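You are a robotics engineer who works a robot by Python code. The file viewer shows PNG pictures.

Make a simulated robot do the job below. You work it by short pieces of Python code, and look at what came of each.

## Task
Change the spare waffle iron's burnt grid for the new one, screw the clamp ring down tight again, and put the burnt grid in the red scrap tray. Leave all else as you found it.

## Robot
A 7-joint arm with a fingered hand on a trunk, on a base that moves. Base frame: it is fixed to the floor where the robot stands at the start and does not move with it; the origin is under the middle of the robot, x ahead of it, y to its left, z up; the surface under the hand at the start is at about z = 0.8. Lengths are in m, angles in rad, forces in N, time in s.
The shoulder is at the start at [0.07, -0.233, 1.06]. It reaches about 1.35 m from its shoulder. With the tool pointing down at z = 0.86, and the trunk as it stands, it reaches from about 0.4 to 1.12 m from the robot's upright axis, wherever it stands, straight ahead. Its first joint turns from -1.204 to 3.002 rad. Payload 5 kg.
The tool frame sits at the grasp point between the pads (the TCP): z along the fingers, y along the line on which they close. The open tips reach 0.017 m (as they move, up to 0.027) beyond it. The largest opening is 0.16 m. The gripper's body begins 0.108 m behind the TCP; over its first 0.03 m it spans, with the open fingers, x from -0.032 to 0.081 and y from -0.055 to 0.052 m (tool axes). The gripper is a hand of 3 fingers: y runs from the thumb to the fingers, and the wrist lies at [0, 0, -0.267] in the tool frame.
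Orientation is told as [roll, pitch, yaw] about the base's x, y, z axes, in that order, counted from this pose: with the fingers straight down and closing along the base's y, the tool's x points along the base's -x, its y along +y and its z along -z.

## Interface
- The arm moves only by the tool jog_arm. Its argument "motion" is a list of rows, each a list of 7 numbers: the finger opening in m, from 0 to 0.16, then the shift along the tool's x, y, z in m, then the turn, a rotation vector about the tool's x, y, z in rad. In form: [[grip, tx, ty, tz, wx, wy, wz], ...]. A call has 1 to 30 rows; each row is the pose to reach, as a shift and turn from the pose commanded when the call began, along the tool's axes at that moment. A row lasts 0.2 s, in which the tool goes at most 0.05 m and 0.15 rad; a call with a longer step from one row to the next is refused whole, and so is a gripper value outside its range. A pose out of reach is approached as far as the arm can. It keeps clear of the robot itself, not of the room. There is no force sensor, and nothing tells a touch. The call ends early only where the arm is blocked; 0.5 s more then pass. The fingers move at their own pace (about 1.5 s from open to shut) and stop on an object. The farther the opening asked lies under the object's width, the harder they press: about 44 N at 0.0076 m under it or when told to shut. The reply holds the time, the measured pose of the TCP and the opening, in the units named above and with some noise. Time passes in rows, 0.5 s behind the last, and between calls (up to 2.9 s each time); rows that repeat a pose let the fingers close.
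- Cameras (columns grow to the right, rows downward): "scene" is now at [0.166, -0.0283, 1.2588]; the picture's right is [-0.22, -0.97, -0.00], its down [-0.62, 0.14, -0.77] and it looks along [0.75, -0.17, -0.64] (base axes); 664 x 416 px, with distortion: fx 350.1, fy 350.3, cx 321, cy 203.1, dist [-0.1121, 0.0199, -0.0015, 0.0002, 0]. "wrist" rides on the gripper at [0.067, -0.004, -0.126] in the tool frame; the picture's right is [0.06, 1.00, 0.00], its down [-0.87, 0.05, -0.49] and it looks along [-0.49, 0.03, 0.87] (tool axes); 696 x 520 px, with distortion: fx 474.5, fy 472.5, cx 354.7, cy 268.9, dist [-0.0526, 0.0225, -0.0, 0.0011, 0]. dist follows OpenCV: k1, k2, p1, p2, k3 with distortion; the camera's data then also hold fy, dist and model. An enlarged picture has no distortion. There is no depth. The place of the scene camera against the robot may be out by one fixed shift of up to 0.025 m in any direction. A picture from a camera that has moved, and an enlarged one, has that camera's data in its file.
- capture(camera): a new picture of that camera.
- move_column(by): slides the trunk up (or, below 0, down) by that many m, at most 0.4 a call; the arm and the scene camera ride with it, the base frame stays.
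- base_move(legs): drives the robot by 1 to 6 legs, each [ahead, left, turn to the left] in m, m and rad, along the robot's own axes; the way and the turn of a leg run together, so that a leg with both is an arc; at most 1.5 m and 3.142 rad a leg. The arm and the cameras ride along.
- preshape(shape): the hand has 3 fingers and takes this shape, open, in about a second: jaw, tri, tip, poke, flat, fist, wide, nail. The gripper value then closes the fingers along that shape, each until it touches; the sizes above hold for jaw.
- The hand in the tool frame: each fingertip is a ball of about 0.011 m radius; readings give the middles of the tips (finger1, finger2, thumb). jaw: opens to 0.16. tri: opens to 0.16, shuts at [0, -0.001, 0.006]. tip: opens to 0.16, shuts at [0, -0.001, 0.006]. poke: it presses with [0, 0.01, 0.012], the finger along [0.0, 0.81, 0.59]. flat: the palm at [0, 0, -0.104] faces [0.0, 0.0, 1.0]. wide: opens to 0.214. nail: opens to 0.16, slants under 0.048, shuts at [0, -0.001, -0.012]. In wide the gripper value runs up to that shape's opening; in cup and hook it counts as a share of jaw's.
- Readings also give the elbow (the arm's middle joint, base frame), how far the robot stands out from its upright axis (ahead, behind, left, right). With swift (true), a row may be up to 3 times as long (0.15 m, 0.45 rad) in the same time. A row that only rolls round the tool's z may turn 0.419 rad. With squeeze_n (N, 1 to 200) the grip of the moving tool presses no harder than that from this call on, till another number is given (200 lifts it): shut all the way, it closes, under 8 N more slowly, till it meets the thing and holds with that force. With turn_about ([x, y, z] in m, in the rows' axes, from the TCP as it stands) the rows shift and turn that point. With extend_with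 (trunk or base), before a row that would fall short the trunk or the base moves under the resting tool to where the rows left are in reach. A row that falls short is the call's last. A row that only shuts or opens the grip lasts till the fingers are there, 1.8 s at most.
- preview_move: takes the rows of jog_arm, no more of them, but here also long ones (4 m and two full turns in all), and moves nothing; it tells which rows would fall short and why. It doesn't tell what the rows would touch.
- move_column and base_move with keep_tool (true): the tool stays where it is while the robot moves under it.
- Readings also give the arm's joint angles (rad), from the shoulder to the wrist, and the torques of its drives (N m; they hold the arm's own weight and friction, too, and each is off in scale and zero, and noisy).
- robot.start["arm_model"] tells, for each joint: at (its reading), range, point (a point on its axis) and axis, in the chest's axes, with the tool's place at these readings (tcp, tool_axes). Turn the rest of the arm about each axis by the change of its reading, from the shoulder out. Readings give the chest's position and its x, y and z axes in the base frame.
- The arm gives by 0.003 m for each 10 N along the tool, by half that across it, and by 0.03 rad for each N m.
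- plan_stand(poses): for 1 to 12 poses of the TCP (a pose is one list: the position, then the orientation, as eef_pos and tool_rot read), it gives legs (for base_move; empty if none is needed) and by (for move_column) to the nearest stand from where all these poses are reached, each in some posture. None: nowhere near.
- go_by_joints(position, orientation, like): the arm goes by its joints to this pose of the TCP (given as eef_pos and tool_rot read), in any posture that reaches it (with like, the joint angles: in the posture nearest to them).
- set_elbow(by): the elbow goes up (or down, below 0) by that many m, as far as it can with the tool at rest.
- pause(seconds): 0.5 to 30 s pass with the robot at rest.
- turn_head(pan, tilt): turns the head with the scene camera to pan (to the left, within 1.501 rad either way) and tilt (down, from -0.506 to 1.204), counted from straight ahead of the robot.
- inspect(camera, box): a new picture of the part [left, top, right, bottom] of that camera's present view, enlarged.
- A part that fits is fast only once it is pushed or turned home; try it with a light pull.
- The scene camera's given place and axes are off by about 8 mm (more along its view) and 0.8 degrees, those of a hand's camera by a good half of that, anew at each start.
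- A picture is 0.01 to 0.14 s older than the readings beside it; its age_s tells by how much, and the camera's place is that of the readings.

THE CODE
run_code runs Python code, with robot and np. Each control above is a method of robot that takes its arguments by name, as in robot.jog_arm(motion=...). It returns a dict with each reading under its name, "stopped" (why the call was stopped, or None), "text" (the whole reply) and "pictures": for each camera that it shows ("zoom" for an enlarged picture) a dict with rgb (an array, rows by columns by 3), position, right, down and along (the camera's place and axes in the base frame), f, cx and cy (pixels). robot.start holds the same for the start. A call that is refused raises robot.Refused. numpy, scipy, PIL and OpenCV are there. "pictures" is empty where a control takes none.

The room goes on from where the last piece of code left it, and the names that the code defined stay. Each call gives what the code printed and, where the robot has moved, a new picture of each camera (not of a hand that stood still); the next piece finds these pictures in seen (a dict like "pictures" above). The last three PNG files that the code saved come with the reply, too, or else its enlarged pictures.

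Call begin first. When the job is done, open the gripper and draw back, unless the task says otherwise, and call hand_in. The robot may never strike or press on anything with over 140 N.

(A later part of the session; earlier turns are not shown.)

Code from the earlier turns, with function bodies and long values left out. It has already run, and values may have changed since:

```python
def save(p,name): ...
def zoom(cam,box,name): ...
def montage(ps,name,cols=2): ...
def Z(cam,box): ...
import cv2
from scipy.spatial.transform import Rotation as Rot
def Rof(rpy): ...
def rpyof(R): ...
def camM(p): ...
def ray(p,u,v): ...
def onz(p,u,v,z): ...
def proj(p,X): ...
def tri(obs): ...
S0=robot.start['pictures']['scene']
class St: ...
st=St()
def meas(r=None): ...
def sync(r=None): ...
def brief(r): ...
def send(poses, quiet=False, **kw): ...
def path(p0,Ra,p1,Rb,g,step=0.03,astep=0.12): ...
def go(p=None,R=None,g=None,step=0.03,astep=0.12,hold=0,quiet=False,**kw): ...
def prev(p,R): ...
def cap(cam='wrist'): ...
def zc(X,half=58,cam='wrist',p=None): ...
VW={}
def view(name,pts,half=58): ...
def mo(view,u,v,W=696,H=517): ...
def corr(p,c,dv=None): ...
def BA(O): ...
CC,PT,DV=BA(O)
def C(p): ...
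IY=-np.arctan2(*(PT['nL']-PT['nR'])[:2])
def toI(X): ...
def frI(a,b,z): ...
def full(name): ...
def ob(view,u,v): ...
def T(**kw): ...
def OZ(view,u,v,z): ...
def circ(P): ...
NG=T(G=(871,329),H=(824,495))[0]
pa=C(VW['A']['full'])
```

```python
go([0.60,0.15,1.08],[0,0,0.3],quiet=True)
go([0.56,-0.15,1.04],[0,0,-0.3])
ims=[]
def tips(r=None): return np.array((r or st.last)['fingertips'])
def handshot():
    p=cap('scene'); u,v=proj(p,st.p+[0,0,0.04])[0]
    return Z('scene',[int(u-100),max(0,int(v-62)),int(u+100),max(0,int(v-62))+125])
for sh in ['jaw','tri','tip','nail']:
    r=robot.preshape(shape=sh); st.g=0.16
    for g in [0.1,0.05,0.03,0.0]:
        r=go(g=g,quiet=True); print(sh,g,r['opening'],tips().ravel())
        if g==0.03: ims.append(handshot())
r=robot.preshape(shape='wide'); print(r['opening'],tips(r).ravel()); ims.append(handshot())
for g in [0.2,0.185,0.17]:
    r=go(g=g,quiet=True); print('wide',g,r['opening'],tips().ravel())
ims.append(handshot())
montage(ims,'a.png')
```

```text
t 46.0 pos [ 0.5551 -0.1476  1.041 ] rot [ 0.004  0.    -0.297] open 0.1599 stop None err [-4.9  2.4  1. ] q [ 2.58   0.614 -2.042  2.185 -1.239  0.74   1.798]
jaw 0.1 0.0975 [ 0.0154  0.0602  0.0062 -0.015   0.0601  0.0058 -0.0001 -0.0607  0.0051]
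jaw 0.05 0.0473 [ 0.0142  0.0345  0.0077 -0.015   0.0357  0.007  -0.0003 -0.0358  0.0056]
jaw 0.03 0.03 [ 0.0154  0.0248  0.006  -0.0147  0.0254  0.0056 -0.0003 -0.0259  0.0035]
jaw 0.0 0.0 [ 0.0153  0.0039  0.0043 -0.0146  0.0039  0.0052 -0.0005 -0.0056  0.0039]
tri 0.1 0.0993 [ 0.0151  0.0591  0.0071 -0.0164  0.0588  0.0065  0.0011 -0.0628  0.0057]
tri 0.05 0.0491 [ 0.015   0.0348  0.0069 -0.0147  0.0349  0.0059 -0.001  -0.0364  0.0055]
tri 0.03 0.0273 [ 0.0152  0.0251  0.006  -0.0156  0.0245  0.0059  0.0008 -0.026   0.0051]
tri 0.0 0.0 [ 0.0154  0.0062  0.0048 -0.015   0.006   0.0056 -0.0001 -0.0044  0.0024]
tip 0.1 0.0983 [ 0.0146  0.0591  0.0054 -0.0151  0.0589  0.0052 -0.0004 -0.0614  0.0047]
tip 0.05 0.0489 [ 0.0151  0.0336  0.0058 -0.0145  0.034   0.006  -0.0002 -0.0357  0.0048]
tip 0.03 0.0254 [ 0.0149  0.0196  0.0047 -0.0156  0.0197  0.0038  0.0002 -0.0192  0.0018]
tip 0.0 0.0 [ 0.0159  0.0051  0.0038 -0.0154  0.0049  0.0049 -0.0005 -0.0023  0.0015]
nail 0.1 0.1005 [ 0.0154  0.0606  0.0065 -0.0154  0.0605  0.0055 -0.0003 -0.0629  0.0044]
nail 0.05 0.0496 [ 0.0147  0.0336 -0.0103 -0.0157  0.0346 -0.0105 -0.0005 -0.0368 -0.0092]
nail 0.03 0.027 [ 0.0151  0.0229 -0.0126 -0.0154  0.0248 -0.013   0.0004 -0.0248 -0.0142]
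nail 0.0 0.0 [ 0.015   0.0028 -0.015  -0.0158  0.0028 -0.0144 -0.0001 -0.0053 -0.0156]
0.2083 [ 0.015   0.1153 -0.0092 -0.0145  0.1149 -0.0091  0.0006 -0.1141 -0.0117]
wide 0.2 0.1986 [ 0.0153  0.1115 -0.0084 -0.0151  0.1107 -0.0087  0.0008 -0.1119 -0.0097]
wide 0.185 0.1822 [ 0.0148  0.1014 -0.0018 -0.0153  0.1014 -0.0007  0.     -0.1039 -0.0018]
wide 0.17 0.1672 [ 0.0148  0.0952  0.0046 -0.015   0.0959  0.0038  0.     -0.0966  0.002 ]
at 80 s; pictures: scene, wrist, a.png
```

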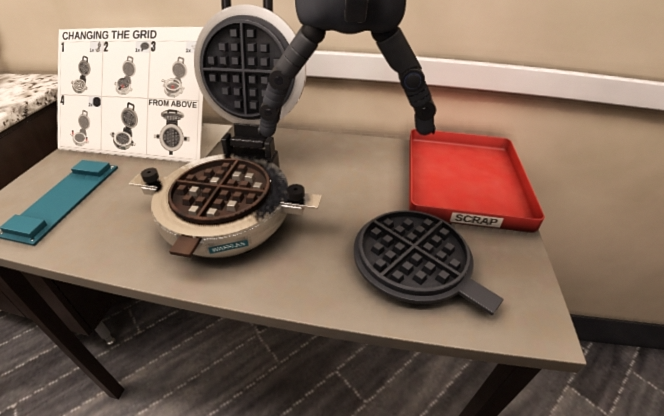

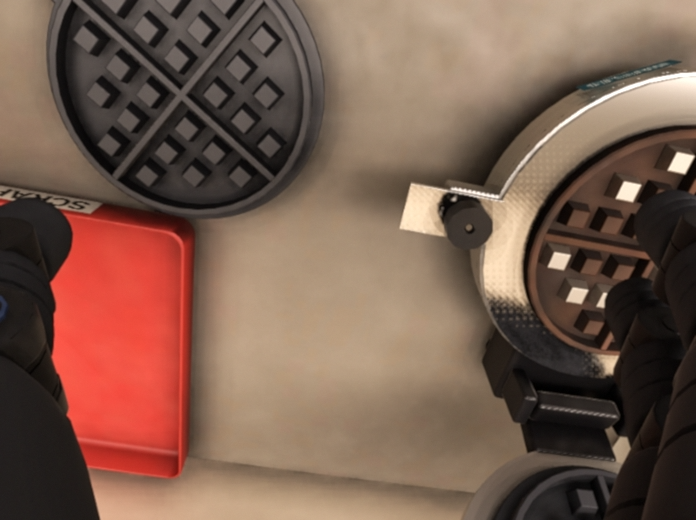

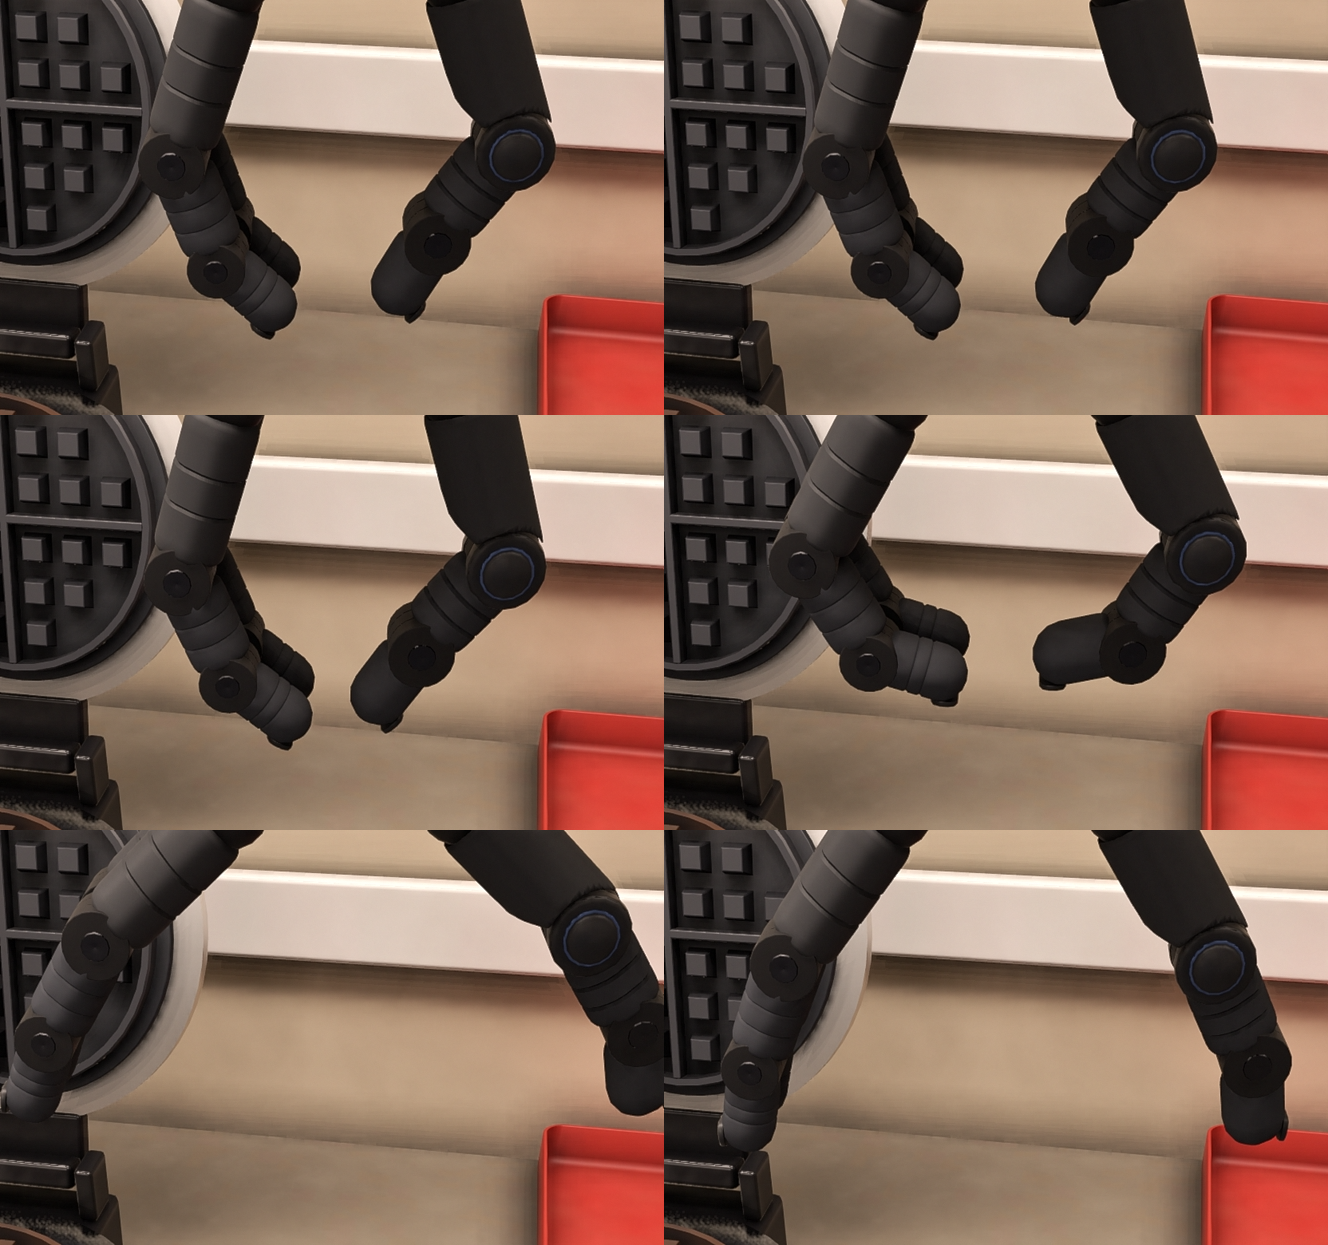

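```python
def rd(n=3):
    rs=[robot.pause(seconds=0.5) for _ in range(n)]; st.last=rs[-1]
    p=np.mean([r['eef_pos'] for r in rs],0); R=Rot.from_matrix([Rof(r['tool_rot']) for r in rs]).mean().as_matrix()
    st.tips=np.mean([r['fingertips'] for r in rs],0); st.tq=np.mean([r['joint torques'] for r in rs],0); st.op=np.mean([r['opening'] for r in rs])
    return p,R
def goc(p,R=None,g=None,n=2,tol=0.0005,**kw):
    p=np.array(p,float); R=st.R if R is None else (np.array(R) if np.shape(R)==(3,3) else Rof(R))
    go(p,R,g,quiet=True,**kw)
    for i in range(n+1):
        m,Rm=rd(3); e=m-p; er=Rot.from_matrix(Rm@R.T).as_rotvec()
        if (np.abs(e).max()<tol and np.abs(er).max()<0.003) or i==n: break
        st.p,st.R=m,Rm; go(p,R,quiet=True)
    print('goc',i,'err mm',np.round(e*1000,1),'rot',np.round(er,4),'open',round(st.op,4),'q',np.array(st.last['joint angles']))
robot.preshape(shape='jaw'); st.g=0.16
go(g=0.05,quiet=True)
NR=PT['nR'].copy(); NL=PT['nL'].copy()
go([NR[0],NR[1],1.0],[0,0,IY],quiet=True)
for i in range(5):
    r=robot.pause(seconds=0.5); brief(r)
goc([NR[0],NR[1],0.935],[0,0,IY])
print(st.last['text'])
zs=[zc(NR,70),zc(NR+[0,0,.015],40,cam='scene')]; montage(zs,'a.png')
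print(proj(C(zs[0]),NR))
```

```text
t 84.7 pos [ 0.6258 -0.0865  0.9997] rot [ 0.     0.001 -0.426] open 0.0494 stop None err [-2.8  1.8 -0.3] q [ 2.445  0.483 -2.042  2.046 -1.203  0.663  1.927]
t 85.2 pos [ 0.6256 -0.0866  0.9998] rot [ 0.     0.001 -0.426] open 0.0494 stop None err [-3.   1.7 -0.2] q [ 2.445  0.483 -2.042  2.046 -1.203  0.663  1.927]
t 85.7 pos [ 0.6256 -0.0867  0.9998] rot [ 0.     0.001 -0.426] open 0.0494 stop None err [-3.   1.6 -0.2] q [ 2.445  0.483 -2.042  2.046 -1.203  0.663  1.927]
t 86.2 pos [ 0.6256 -0.0867  0.9998] rot [ 0.     0.001 -0.426] open 0.0494 stop None err [-3.   1.6 -0.2] q [ 2.445  0.483 -2.042  2.046 -1.203  0.663  1.927]
t 86.7 pos [ 0.6256 -0.0866  0.9998] rot [ 0.     0.001 -0.426] open 0.0494 stop None err [-3.   1.7 -0.2] q [ 2.445  0.483 -2.042  2.046 -1.203  0.663  1.927]
goc 2 err mm [ 1.5 -1.7  0.9] rot [-0.0007 -0.0041  0.0017] open 0.0494 q [ 2.37   0.485 -2.073  2.089 -1.148  0.548  1.969]
time: 93.3
eef_pos: [0.6301, -0.09, 0.9359]
tool_rot: [0.001, -0.004, -0.425]
opening: 0.0494
shape: jaw
fingertips: [[0.0148, 0.0361, 0.0056], [-0.0149, 0.0348, 0.0068], [0.0001, -0.0373, 0.0044]]
joint angles: [2.37, 0.485, -2.073, 2.089, -1.148, 0.548, 1.969]
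joint torques: [40.03, -3.7, 9.1, -12.02, -0.93, -0.01, -0.06]
elbow: [0.4405, -0.4655, 1.4143]
trunk travel left (down, up): [-0.45, 0.49]
robot x, y, heading: [0.0005, -0.0003, 0.001]
stands out: [0.689, 0.28, 0.28, 0.563]
chest position: [0.0038, -0.003, 1.0587]
chest axes: [[1.0, 0.0, -0.0039], [0.0, 1.0, 0.0031], [0.0039, -0.0031, 1.0]]
head pan, tilt: [-0.225, 0.684]
[[332.753  266.2778]]
at 93 s; pictures: scene, wrist, a.png
```

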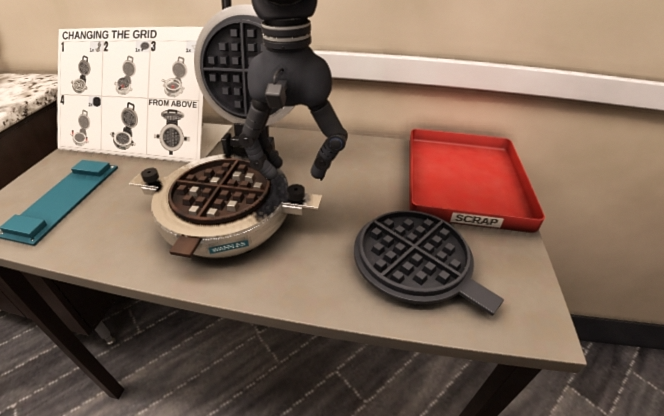

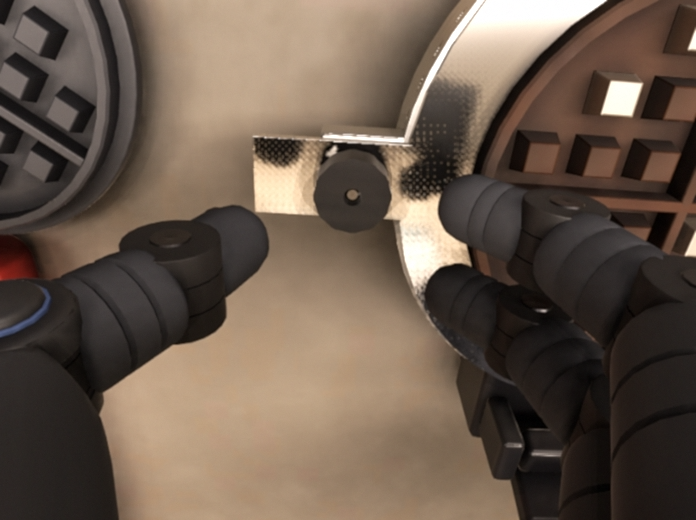

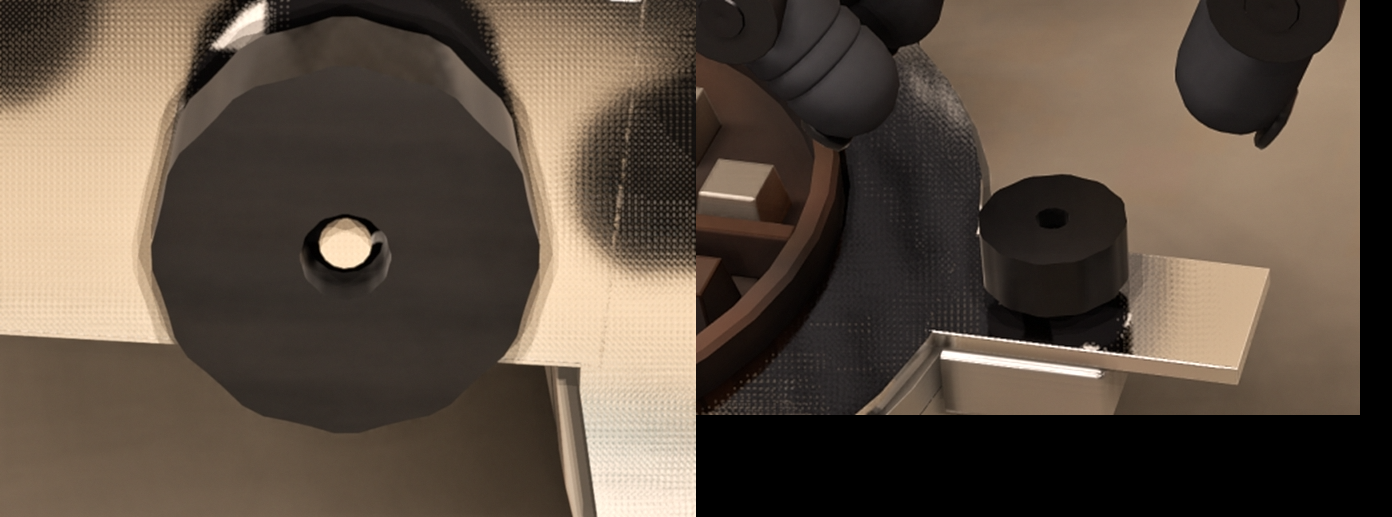

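```python
box=[282,140,422,245]
def gray(p): return cv2.cvtColor(p['rgb'],cv2.COLOR_RGB2GRAY).astype(np.float32)
z0=Z('wrist',box); g0=gray(z0); u0,v0=346,257
tm=g0[v0-70:v0+70,u0-70:u0+70]
def track(z,tm=tm):
    m=cv2.matchTemplate(gray(z),tm,cv2.TM_CCOEFF_NORMED); _,s,_,l=cv2.minMaxLoc(m); return l[0]+tm.shape[1]//2,l[1]+tm.shape[0]//2,s
p0=st.p.copy()
for d in [(0,0),(-1,0),(-2,0),(-3,0),(-4,0),(-3,0),(-2,0),(-1,0),(0,0),(0,1),(0,2),(0,3),(0,4),(0,3),(0,2),(0,1),(0,0)]:
    r=go(p0+np.array([d[0],d[1],0])/1000,quiet=True); z=Z('wrist',box); u,v,s=track(z); X=onz(C(z),u,v,NR[2])
    print(d,np.round((np.array(r['eef_pos'])-p0)*1000,1),np.array(r['tool_rot']),'nut seen',np.round((X-NR)*1000,1)[:2],round(s,2))
```

```text
(0, 0) [ 1.5 -1.7  0.9] [ 0.001 -0.004 -0.425] nut seen [-2.5  1.6] 1.0
(-1, 0) [ 1.9 -1.3 -0.4] [ 0.001 -0.004 -0.425] nut seen [-2.6  1. ] 1.0
(-2, 0) [ 0.4 -1.  -0.1] [ 0.001 -0.004 -0.425] nut seen [-2.2  0.5] 0.99
(-3, 0) [-0.8 -0.8 -0.8] [ 0.001 -0.004 -0.425] nut seen [-2.3  0.1] 0.99
(-4, 0) [-2.3 -0.6  0.9] [ 0.001 -0.004 -0.425] nut seen [-1.6  1.1] 0.99
(-3, 0) [ 0.3 -0.5 -1.1] [ 0.001 -0.004 -0.425] nut seen [-2.4  0.3] 0.99
(-2, 0) [ 0.4 -1.1  0.8] [ 0.001 -0.004 -0.425] nut seen [-1.5 -0. ] 1.0
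(-1, 0) [ 1.8 -1.2  1.2] [ 0.001 -0.004 -0.425] nut seen [-2.4 -0.9] 1.0
(0, 0) [ 3.8 -1.2  0.3] [ 0.001 -0.004 -0.425] nut seen [-1.7  0.1] 1.0
(0, 1) [ 3.7 -0.4  1.8] [ 0.001 -0.004 -0.425] nut seen [-2.9  1. ] 1.0
(0, 2) [4.  0.1 1.2] [ 0.001 -0.004 -0.425] nut seen [-2.1  1. ] 1.0
(0, 3) [3.4 1.  1.3] [ 0.001 -0.004 -0.425] nut seen [-1.7  1.2] 1.0
(0, 4) [3.4 0.8 1.3] [ 0.001 -0.004 -0.425] nut seen [-1.8  1.1] 1.0
(0, 3) [3.5 1.  1.2] [ 0.001 -0.004 -0.425] nut seen [-1.8  1.3] 1.0
(0, 2) [ 2.6 -0.6  1.1] [ 0.002 -0.004 -0.425] nut seen [-2.2  1.1] 1.0
(0, 1) [ 3.  -1.3  0.9] [ 0.001 -0.004 -0.425] nut seen [-2.  1.] 1.0
(0, 0) [ 4.1 -0.5  0.6] [ 0.001 -0.004 -0.425] nut seen [-2.4  0.9] 1.0
at 102 s; pictures: scene, wrist, 198_zoom.png, 200_zoom.png, 202_zoom.png
```

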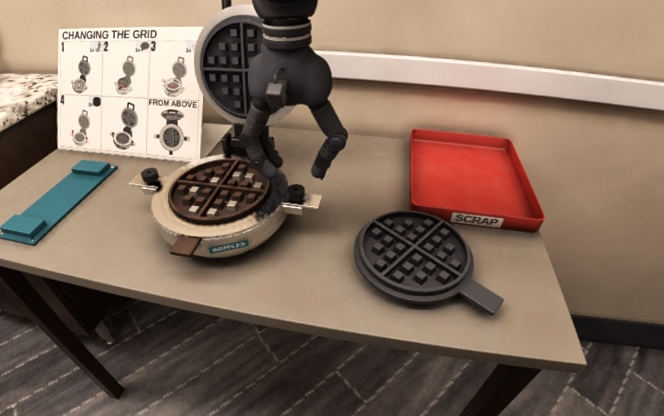

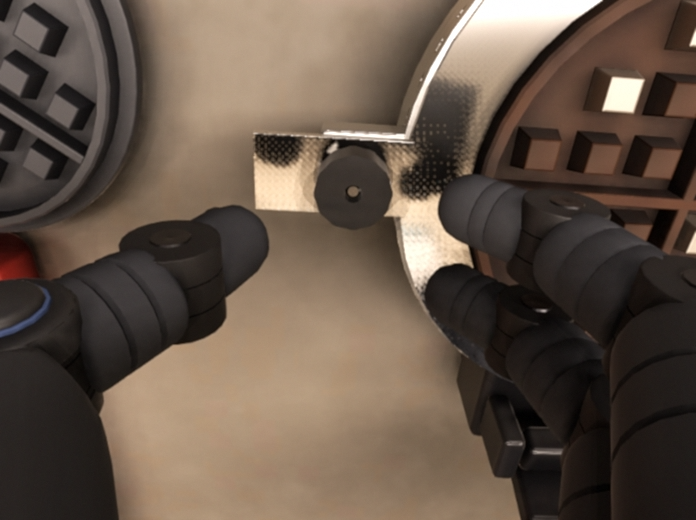

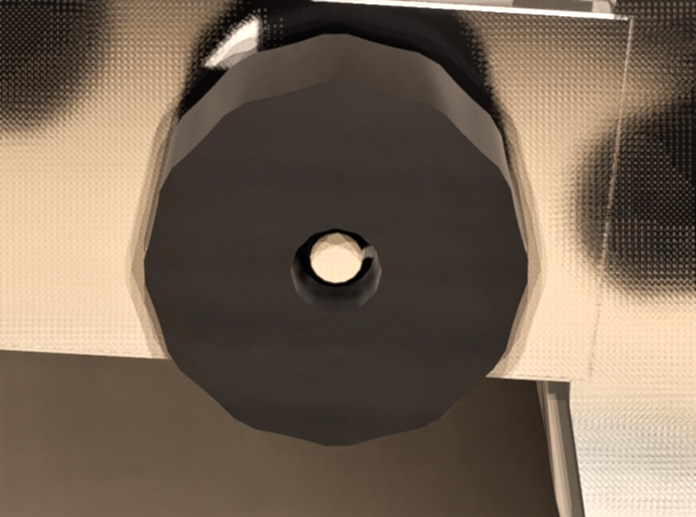

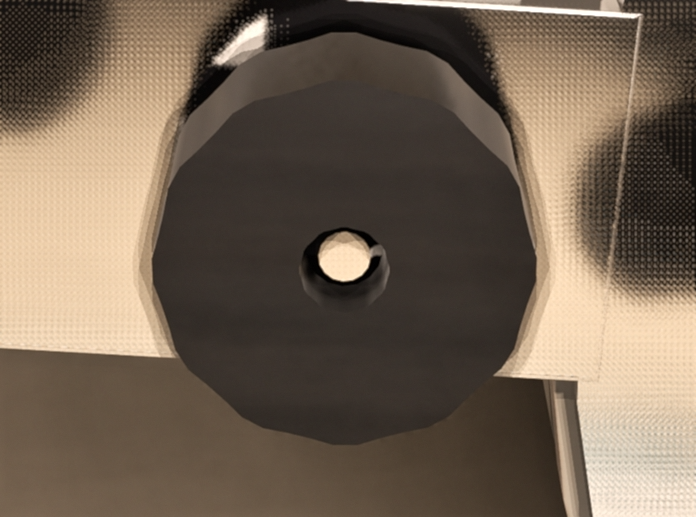

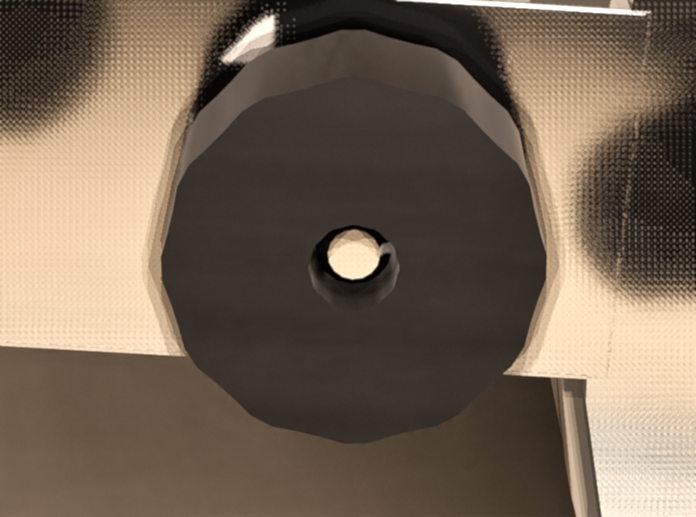

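```python
MS=[]
def addmount():
    r=robot.pause(seconds=0.5); p=cap(); t,R=meas(r); MS.append((R.T@(p['position']-t),R.T@camM(p)))
for k in VW:
    p=VW[k]['full'];t,R=VW[k]['pose']; MS.append((R.T@(p['position']-t),R.T@camM(p)))
mp=np.mean([m[0] for m in MS],0); mR=Rot.from_matrix([m[1] for m in MS]).mean().as_matrix(); print(mp,np.std([m[0] for m in MS],0),mR)
def TC(p):
    # camera in tool frame (corrected)
    q=dict(p); q['position']=mp.copy(); q['right'],q['down'],q['along']=mR.T; return C(q)
z=Z('wrist',box)
print('nut in tool',onz(TC(z),354,267,st.p[2]+0.001-NR[2]))
m,Rm=rd(1); st.p=np.array([NR[0]+0.0035,NR[1]-0.001,0.936]); st.R=Rof([0.001,-0.004,-0.425])
go([NR[0],NR[1],0.915],[0,0,IY],g=0.043)
for zz in [0.908,0.904,0.901,0.899,0.898,0.897]:
    r=go([NR[0],NR[1],zz],quiet=True); print(zz,np.array(r['eef_pos']),np.array(r['joint torques']),tips()[:,2])
zs=[Z('wrist',[230,170,490,365]),zc(NR+[0,0,.0],40,cam='scene')]; montage(zs,'a.png')
print(proj(TC(zs[0]),[0,0,0.897-NR[2]]))
```

```text
[ 0.0666 -0.004  -0.1272] [0.0004 0.001  0.0008] [[ 0.062  -0.8691 -0.4907]
 [ 0.9981  0.0539  0.0306]
 [-0.0001 -0.4917  0.8708]]
nut in tool [0.004  0.0007 0.0418]
t 103.1 pos [ 0.6294 -0.0887  0.9145] rot [-0.003  0.004 -0.428] open 0.0368 stop None err [ 0.8 -0.4 -0.5] q [ 2.344  0.485 -2.08   2.1   -1.134  0.525  1.981]
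0.908 [ 0.629  -0.0879  0.9085] [ 39.77  -2.35   9.67 -10.96  -0.68  -0.09  -0.17] [0.0063 0.0059 0.0045]
0.904 [ 0.6283 -0.0882  0.9019] [ 40.48  -2.96   9.99 -10.25  -0.72  -0.2   -0.11] [0.0063 0.0059 0.0045]
0.901 [ 0.6294 -0.0892  0.8996] [41.86 -4.2   9.89 -9.73 -0.73 -0.1  -0.18] [0.0063 0.0059 0.0045]
0.899 [ 0.6286 -0.0887  0.8998] [41.65 -1.15  9.33 -9.3  -0.72 -0.18 -0.08] [0.0063 0.0059 0.0045]
0.898 [ 0.6298 -0.0894  0.8977] [40.31 -2.87  9.85 -9.58 -0.94 -0.18 -0.1 ] [0.0063 0.0059 0.0045]
0.897 [ 0.6283 -0.0887  0.8961] [ 40.81  -3.42   9.17 -10.19  -0.7   -0.2   -0.08] [0.0063 0.0059 0.0045]
[[322.0115 215.7661]]
at 107 s; pictures: scene, wrist, a.png
```

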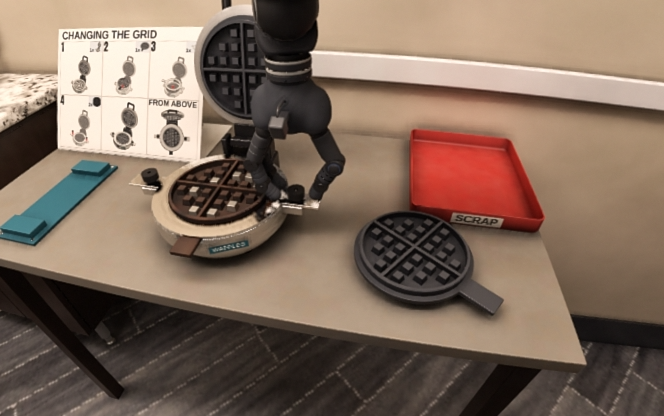

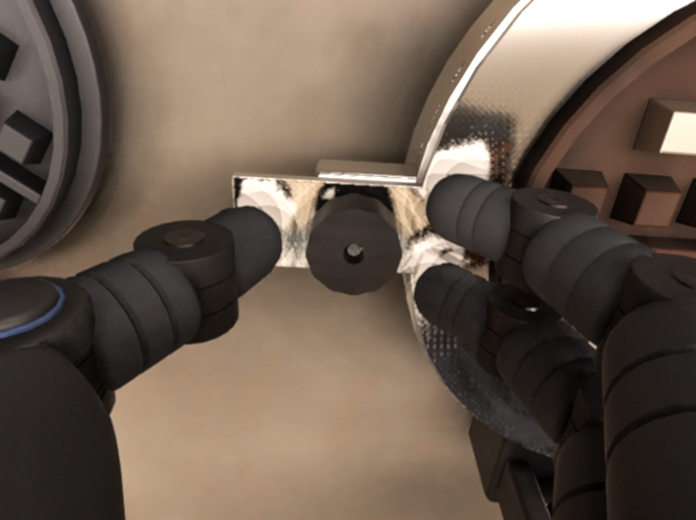

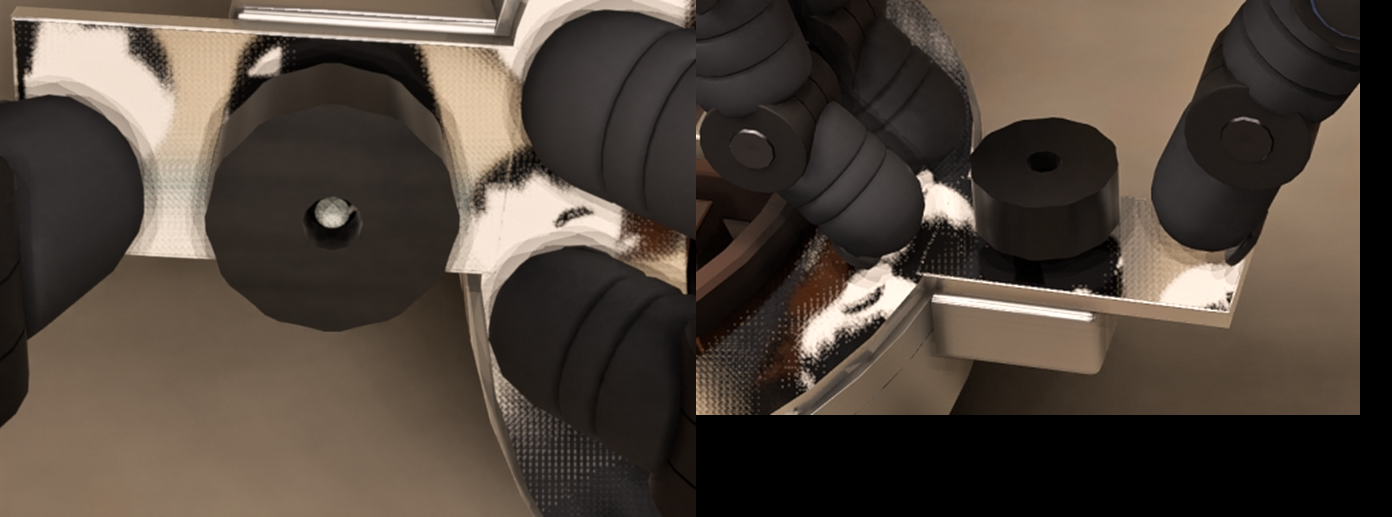

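```python
ims=[]
for zz in [0.896,0.895,0.894,0.893,0.892,0.891]:
    r=go([NR[0],NR[1],zz],quiet=True); print(zz,np.array(r['eef_pos']),np.array(r['joint torques']),tips()[:,1:].ravel(),r['opening'])
    ims.append(Z('scene',[262,178,332,222]))
    if r['joint torques'][0]<37: break
montage(ims,'a.png')
go([NR[0],NR[1],0.896])
```

```text
0.896 [ 0.6284 -0.0886  0.896 ] [39.73 -2.98  9.62 -9.65 -0.64 -0.05 -0.08] [ 0.0311  0.0063  0.0319  0.0059 -0.0332  0.0045] 0.042
0.895 [ 0.6277 -0.0894  0.8938] [42.41 -2.08  8.58 -9.39 -0.7  -0.25  0.06] [ 0.0311  0.0063  0.0319  0.0059 -0.0332  0.0045] 0.042
0.894 [ 0.6284 -0.0883  0.8938] [ 40.75  -2.68   8.17 -10.96  -0.89  -0.09  -0.17] [ 0.0311  0.0063  0.0319  0.0059 -0.0332  0.0045] 0.042
0.893 [ 0.6285 -0.0891  0.8926] [38.14 -3.08  9.04 -9.64 -0.77  0.09 -0.24] [ 0.0311  0.0063  0.0307  0.0064 -0.0332  0.0045] 0.0423
0.892 [ 0.6286 -0.089   0.8924] [39.83 -1.98  8.95 -8.75 -0.76 -0.37 -0.24] [ 0.0311  0.0063  0.0307  0.0064 -0.0332  0.0045] 0.0427
0.891 [ 0.6286 -0.0892  0.8923] [37.79 -3.34  7.08 -7.87 -1.01 -0.34 -0.21] [ 0.0317  0.0066  0.0317  0.0067 -0.0332  0.0045] 0.043
t 110.2 pos [ 0.6289 -0.0873  0.8953] rot [ 0.     0.005 -0.427] open 0.0434 stop None err [ 0.3  1.  -0.7] q [ 2.318  0.483 -2.093  2.114 -1.117  0.487  1.995]
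at 110 s; pictures: scene, wrist, a.png
```

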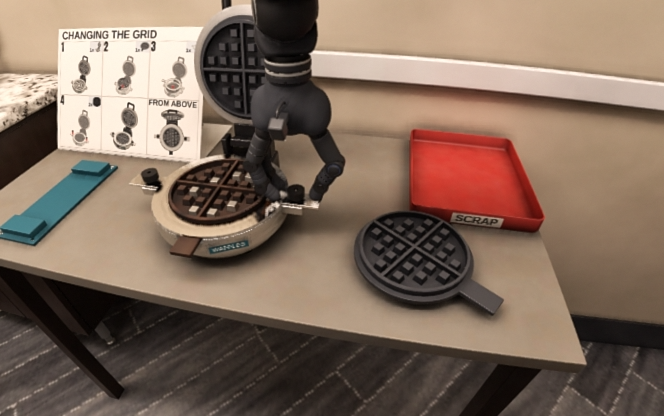

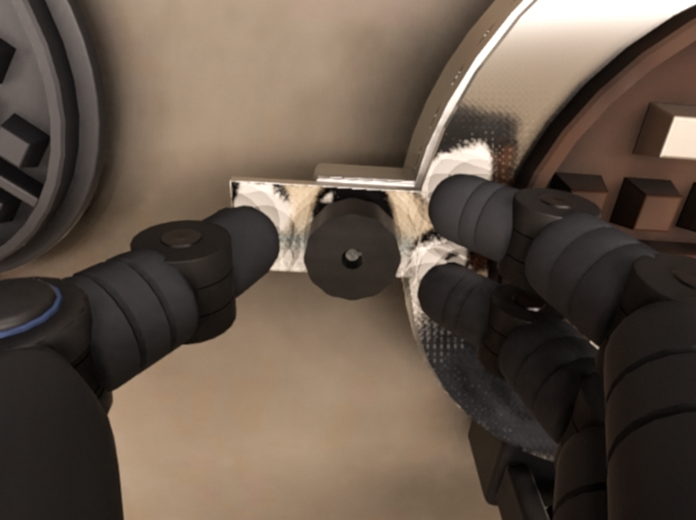

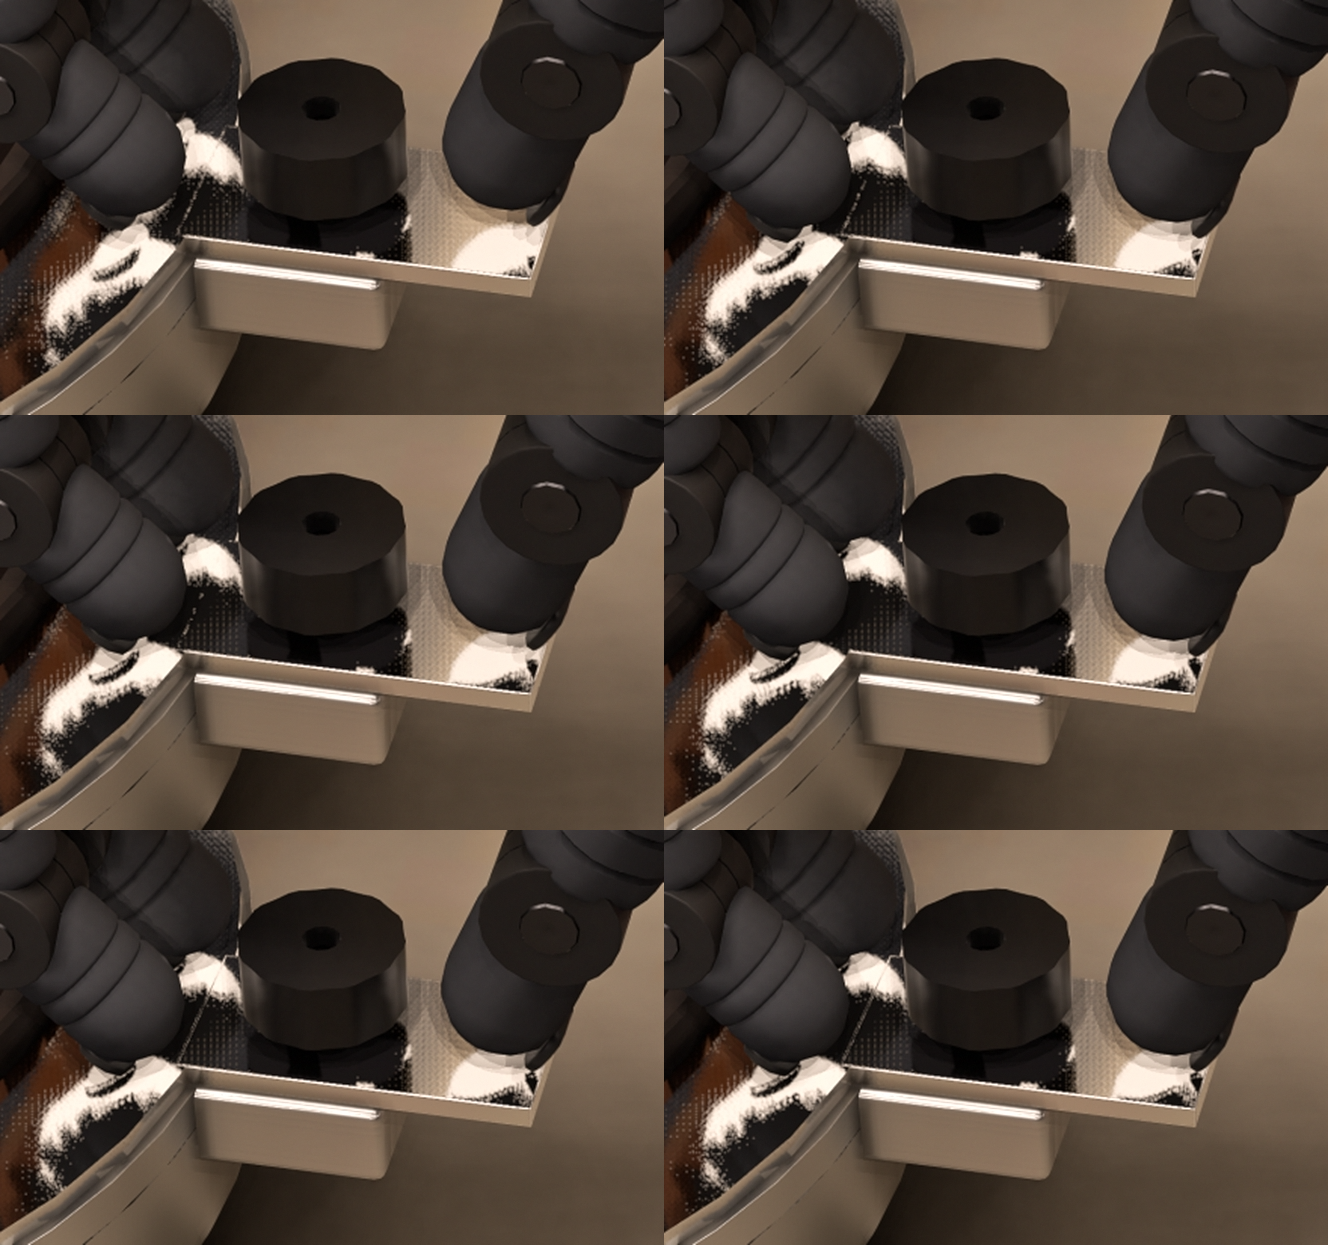

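```python
pD=C(VW['D']['full'])
for o in [[(pa,260,405),(pD,342,421)],[(S0,251,63),(pD,340,516)]]:
    X,res=tri(o); print(toI(X),res)
def Y(y): return Rof([0,0,y])
def turn(y1,dz=0,g=None,astep=0.3,**kw):
    # pure roll about vertical tool axis to absolute (unwrapped) yaw y1
    y0=st.yaw; n=int(max(1,np.ceil(abs(y1-y0)/astep))); g=st.g if g is None else g
    p0=st.p.copy(); r=None
    P=[(p0+np.array([0,0,dz*k/n]),Y(y0+(y1-y0)*k/n),g) for k in range(1,n+1)]
    m=int(3.0/ (abs(y1-y0)/n+1e-9)); m=max(1,min(m,30))
    for i in range(0,n,m):
        r=send(P[i:i+m],quiet=True,**kw)
        if r['stopped']: st.yaw=y0+(y1-y0)*i/n+((r['tool_rot'][2]-(y0+(y1-y0)*i/n)+np.pi)%(2*np.pi)-np.pi); return r
    st.yaw=y1; return r
st.yaw=IY
nb=[270,185,440,312]
ims=[]
go([NR[0],NR[1],0.897],quiet=True)
for y in [-1.25,0.3,1.9,-1.25]:
    brief(turn(y,astep=0.14)); ims.append(Z('wrist',nb))
montage(ims,'a.png'); print(proj(TC(ims[0]),[0,0,0.897-NR[2]]))
```

```text
[ 0.1445 -0.0013  0.9494] [0.0002 0.0002]
[0.2272 0.0074 1.0246] [0.0123 0.0123]
t 112.5 pos [ 0.6289 -0.0883  0.8963] rot [ 0.     0.005 -1.25 ] open 0.0437 stop None err [ 0.3  0.  -0.7] q [ 2.279  0.504 -2.037  2.112 -1.169  0.475  2.808]
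t 115.4 pos [ 0.6284 -0.0887  0.8963] rot [ 0.004 -0.002  0.303] open 0.0437 stop None err [-0.2 -0.4 -0.7] q [ 2.358  0.466 -2.143  2.119 -1.061  0.497  1.278]
t 118.2 pos [ 0.6281 -0.0887  0.8953] rot [ 0.    -0.008  1.902] open 0.0437 stop None err [-0.5 -0.4 -1.7] q [ 2.398  0.445 -2.203  2.122 -0.997  0.511 -0.311]
t 123.7 pos [ 0.6299 -0.0891  0.8958] rot [ 0.     0.004 -1.256] open 0.0437 stop None err [ 1.3 -0.8 -1.2] q [ 2.243  0.52  -1.988  2.108 -1.218  0.461  2.803]
[[328.0679 270.1083]]
at 124 s; pictures: scene, wrist, a.png
```

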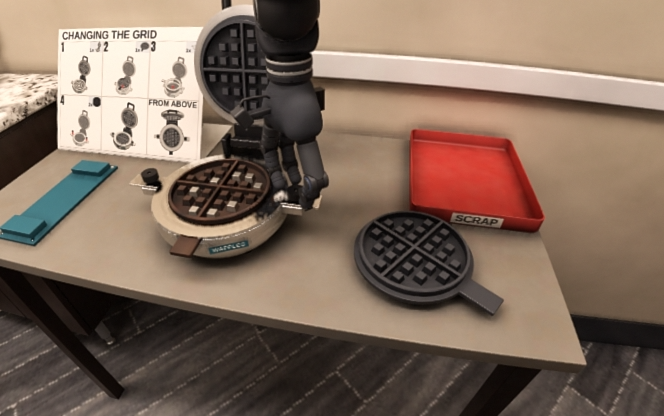

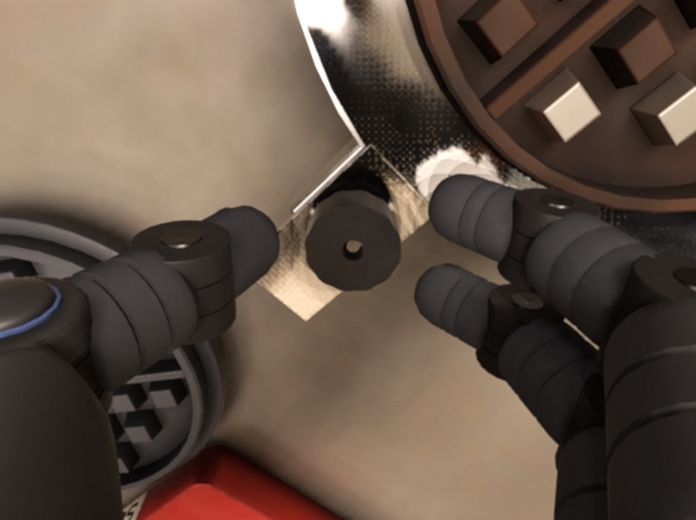

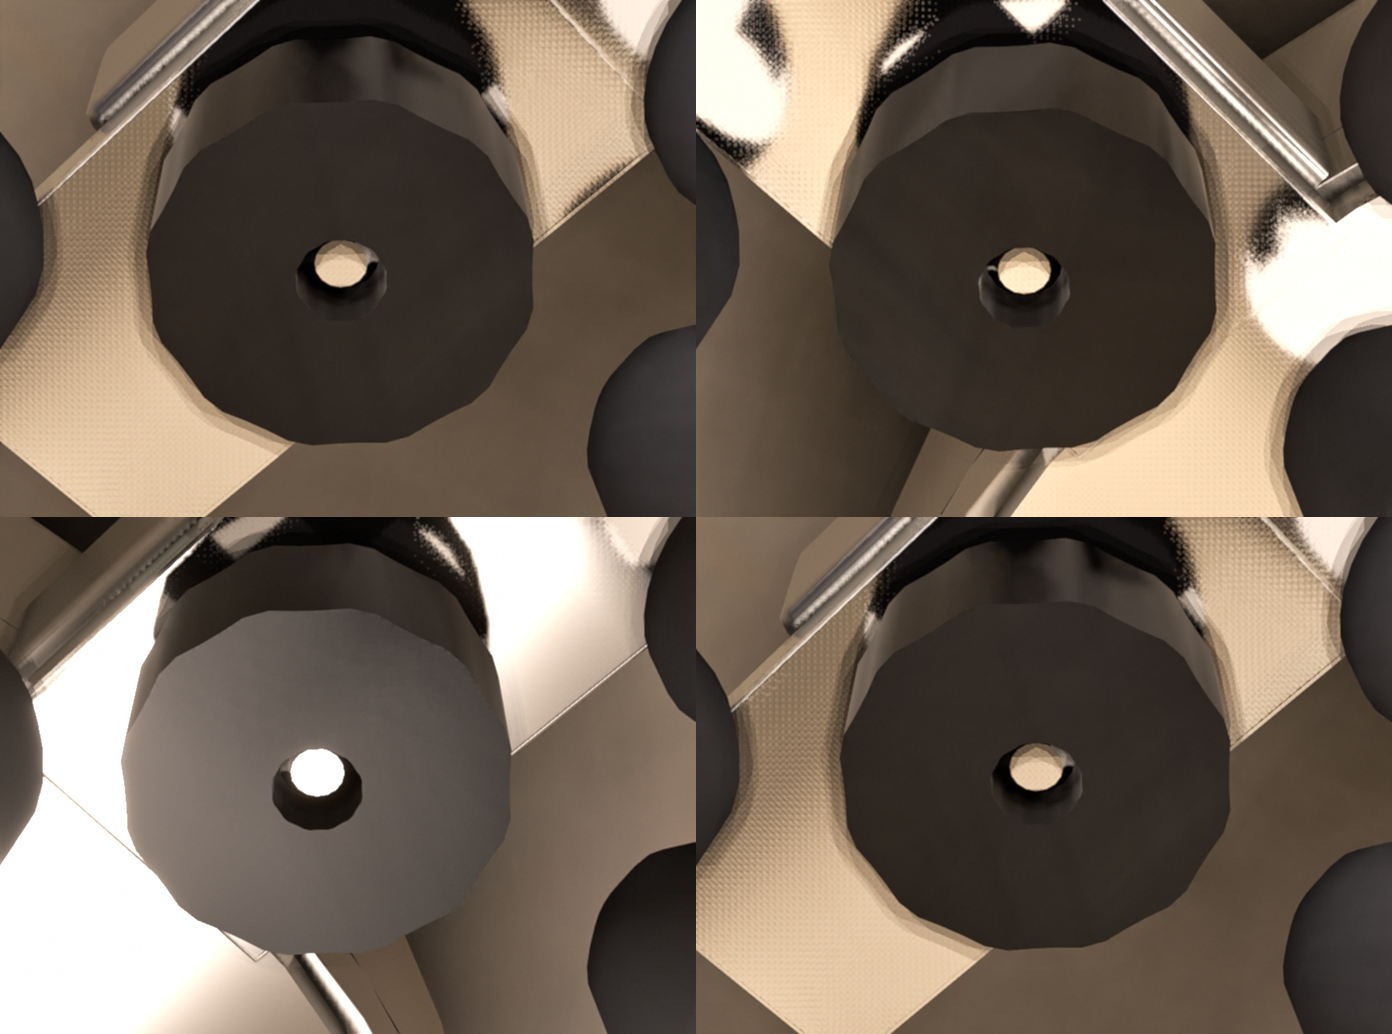

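```python
go([NR[0]-0.0003,NR[1]+0.0005,0.8953],quiet=True)
r=go(g=0.0,squeeze_n=44); print(tips(),r['joint torques'])
ims=[Z('wrist',nb)]; sc=[Z('scene',[262,170,332,222])]
for y in [-1.0,-0.5,0.3]:
    r=turn(y,astep=0.125,dz=0.0002); brief(r); print(tips().ravel(),r['joint torques']); ims.append(Z('wrist',nb)); sc.append(Z('scene',[262,170,332,222]))
montage(ims,'a.png');montage(sc,'b.png')
```

```text
t 126.1 pos [ 0.628  -0.087   0.8934] rot [ 0.     0.004 -1.253] open 0.0201 stop None err [-0.3  0.8 -1.9] q [ 2.239  0.518 -1.988  2.11  -1.216  0.456  2.805]
[[ 0.014   0.0165  0.0054]
 [-0.0151  0.0181  0.0061]
 [-0.0004 -0.0236  0.0041]] [42.51, -2.6, 10.63, -9.01, -0.97, 0.07, -0.1]
t 127.6 pos [ 0.6278 -0.0874  0.8931] rot [-0.001  0.003 -0.999] open 0.0194 stop None err [-0.5  0.4 -2.4] q [ 2.255  0.513 -2.004  2.108 -1.203  0.468  2.553]
[ 0.0155  0.0148  0.0043 -0.0148  0.0167  0.0042  0.0003 -0.0211  0.0026] [46.88, -1.7, 14.79, -13.38, -0.42, -0.47, -0.31]
t 128.8 pos [ 0.6271 -0.0888  0.8928] rot [ 0.002  0.005 -0.502] open 0.0185 stop None err [-1.2 -1.  -2.9] q [ 2.271  0.506 -2.028  2.112 -1.18   0.469  2.059]
[ 0.0157  0.0137  0.0058 -0.015   0.0152  0.0054  0.0003 -0.0211  0.0026] [47.2, -2.16, 12.67, -13.48, -0.17, -0.42, -0.07]
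t 130.6 pos [ 0.6275 -0.089   0.893 ] rot [0.    0.006 0.304] open 0.0185 stop None err [-0.8 -1.2 -2.9] q [ 2.318  0.48  -2.093  2.112 -1.119  0.489  1.264]
[ 0.0157  0.0137  0.0058 -0.015   0.0152  0.0054  0.0003 -0.0211  0.0026] [46.66, -2.66, 14.73, -11.59, 1.81, 0.86, -0.02]
at 131 s; pictures: scene, wrist, a.png, b.png
```

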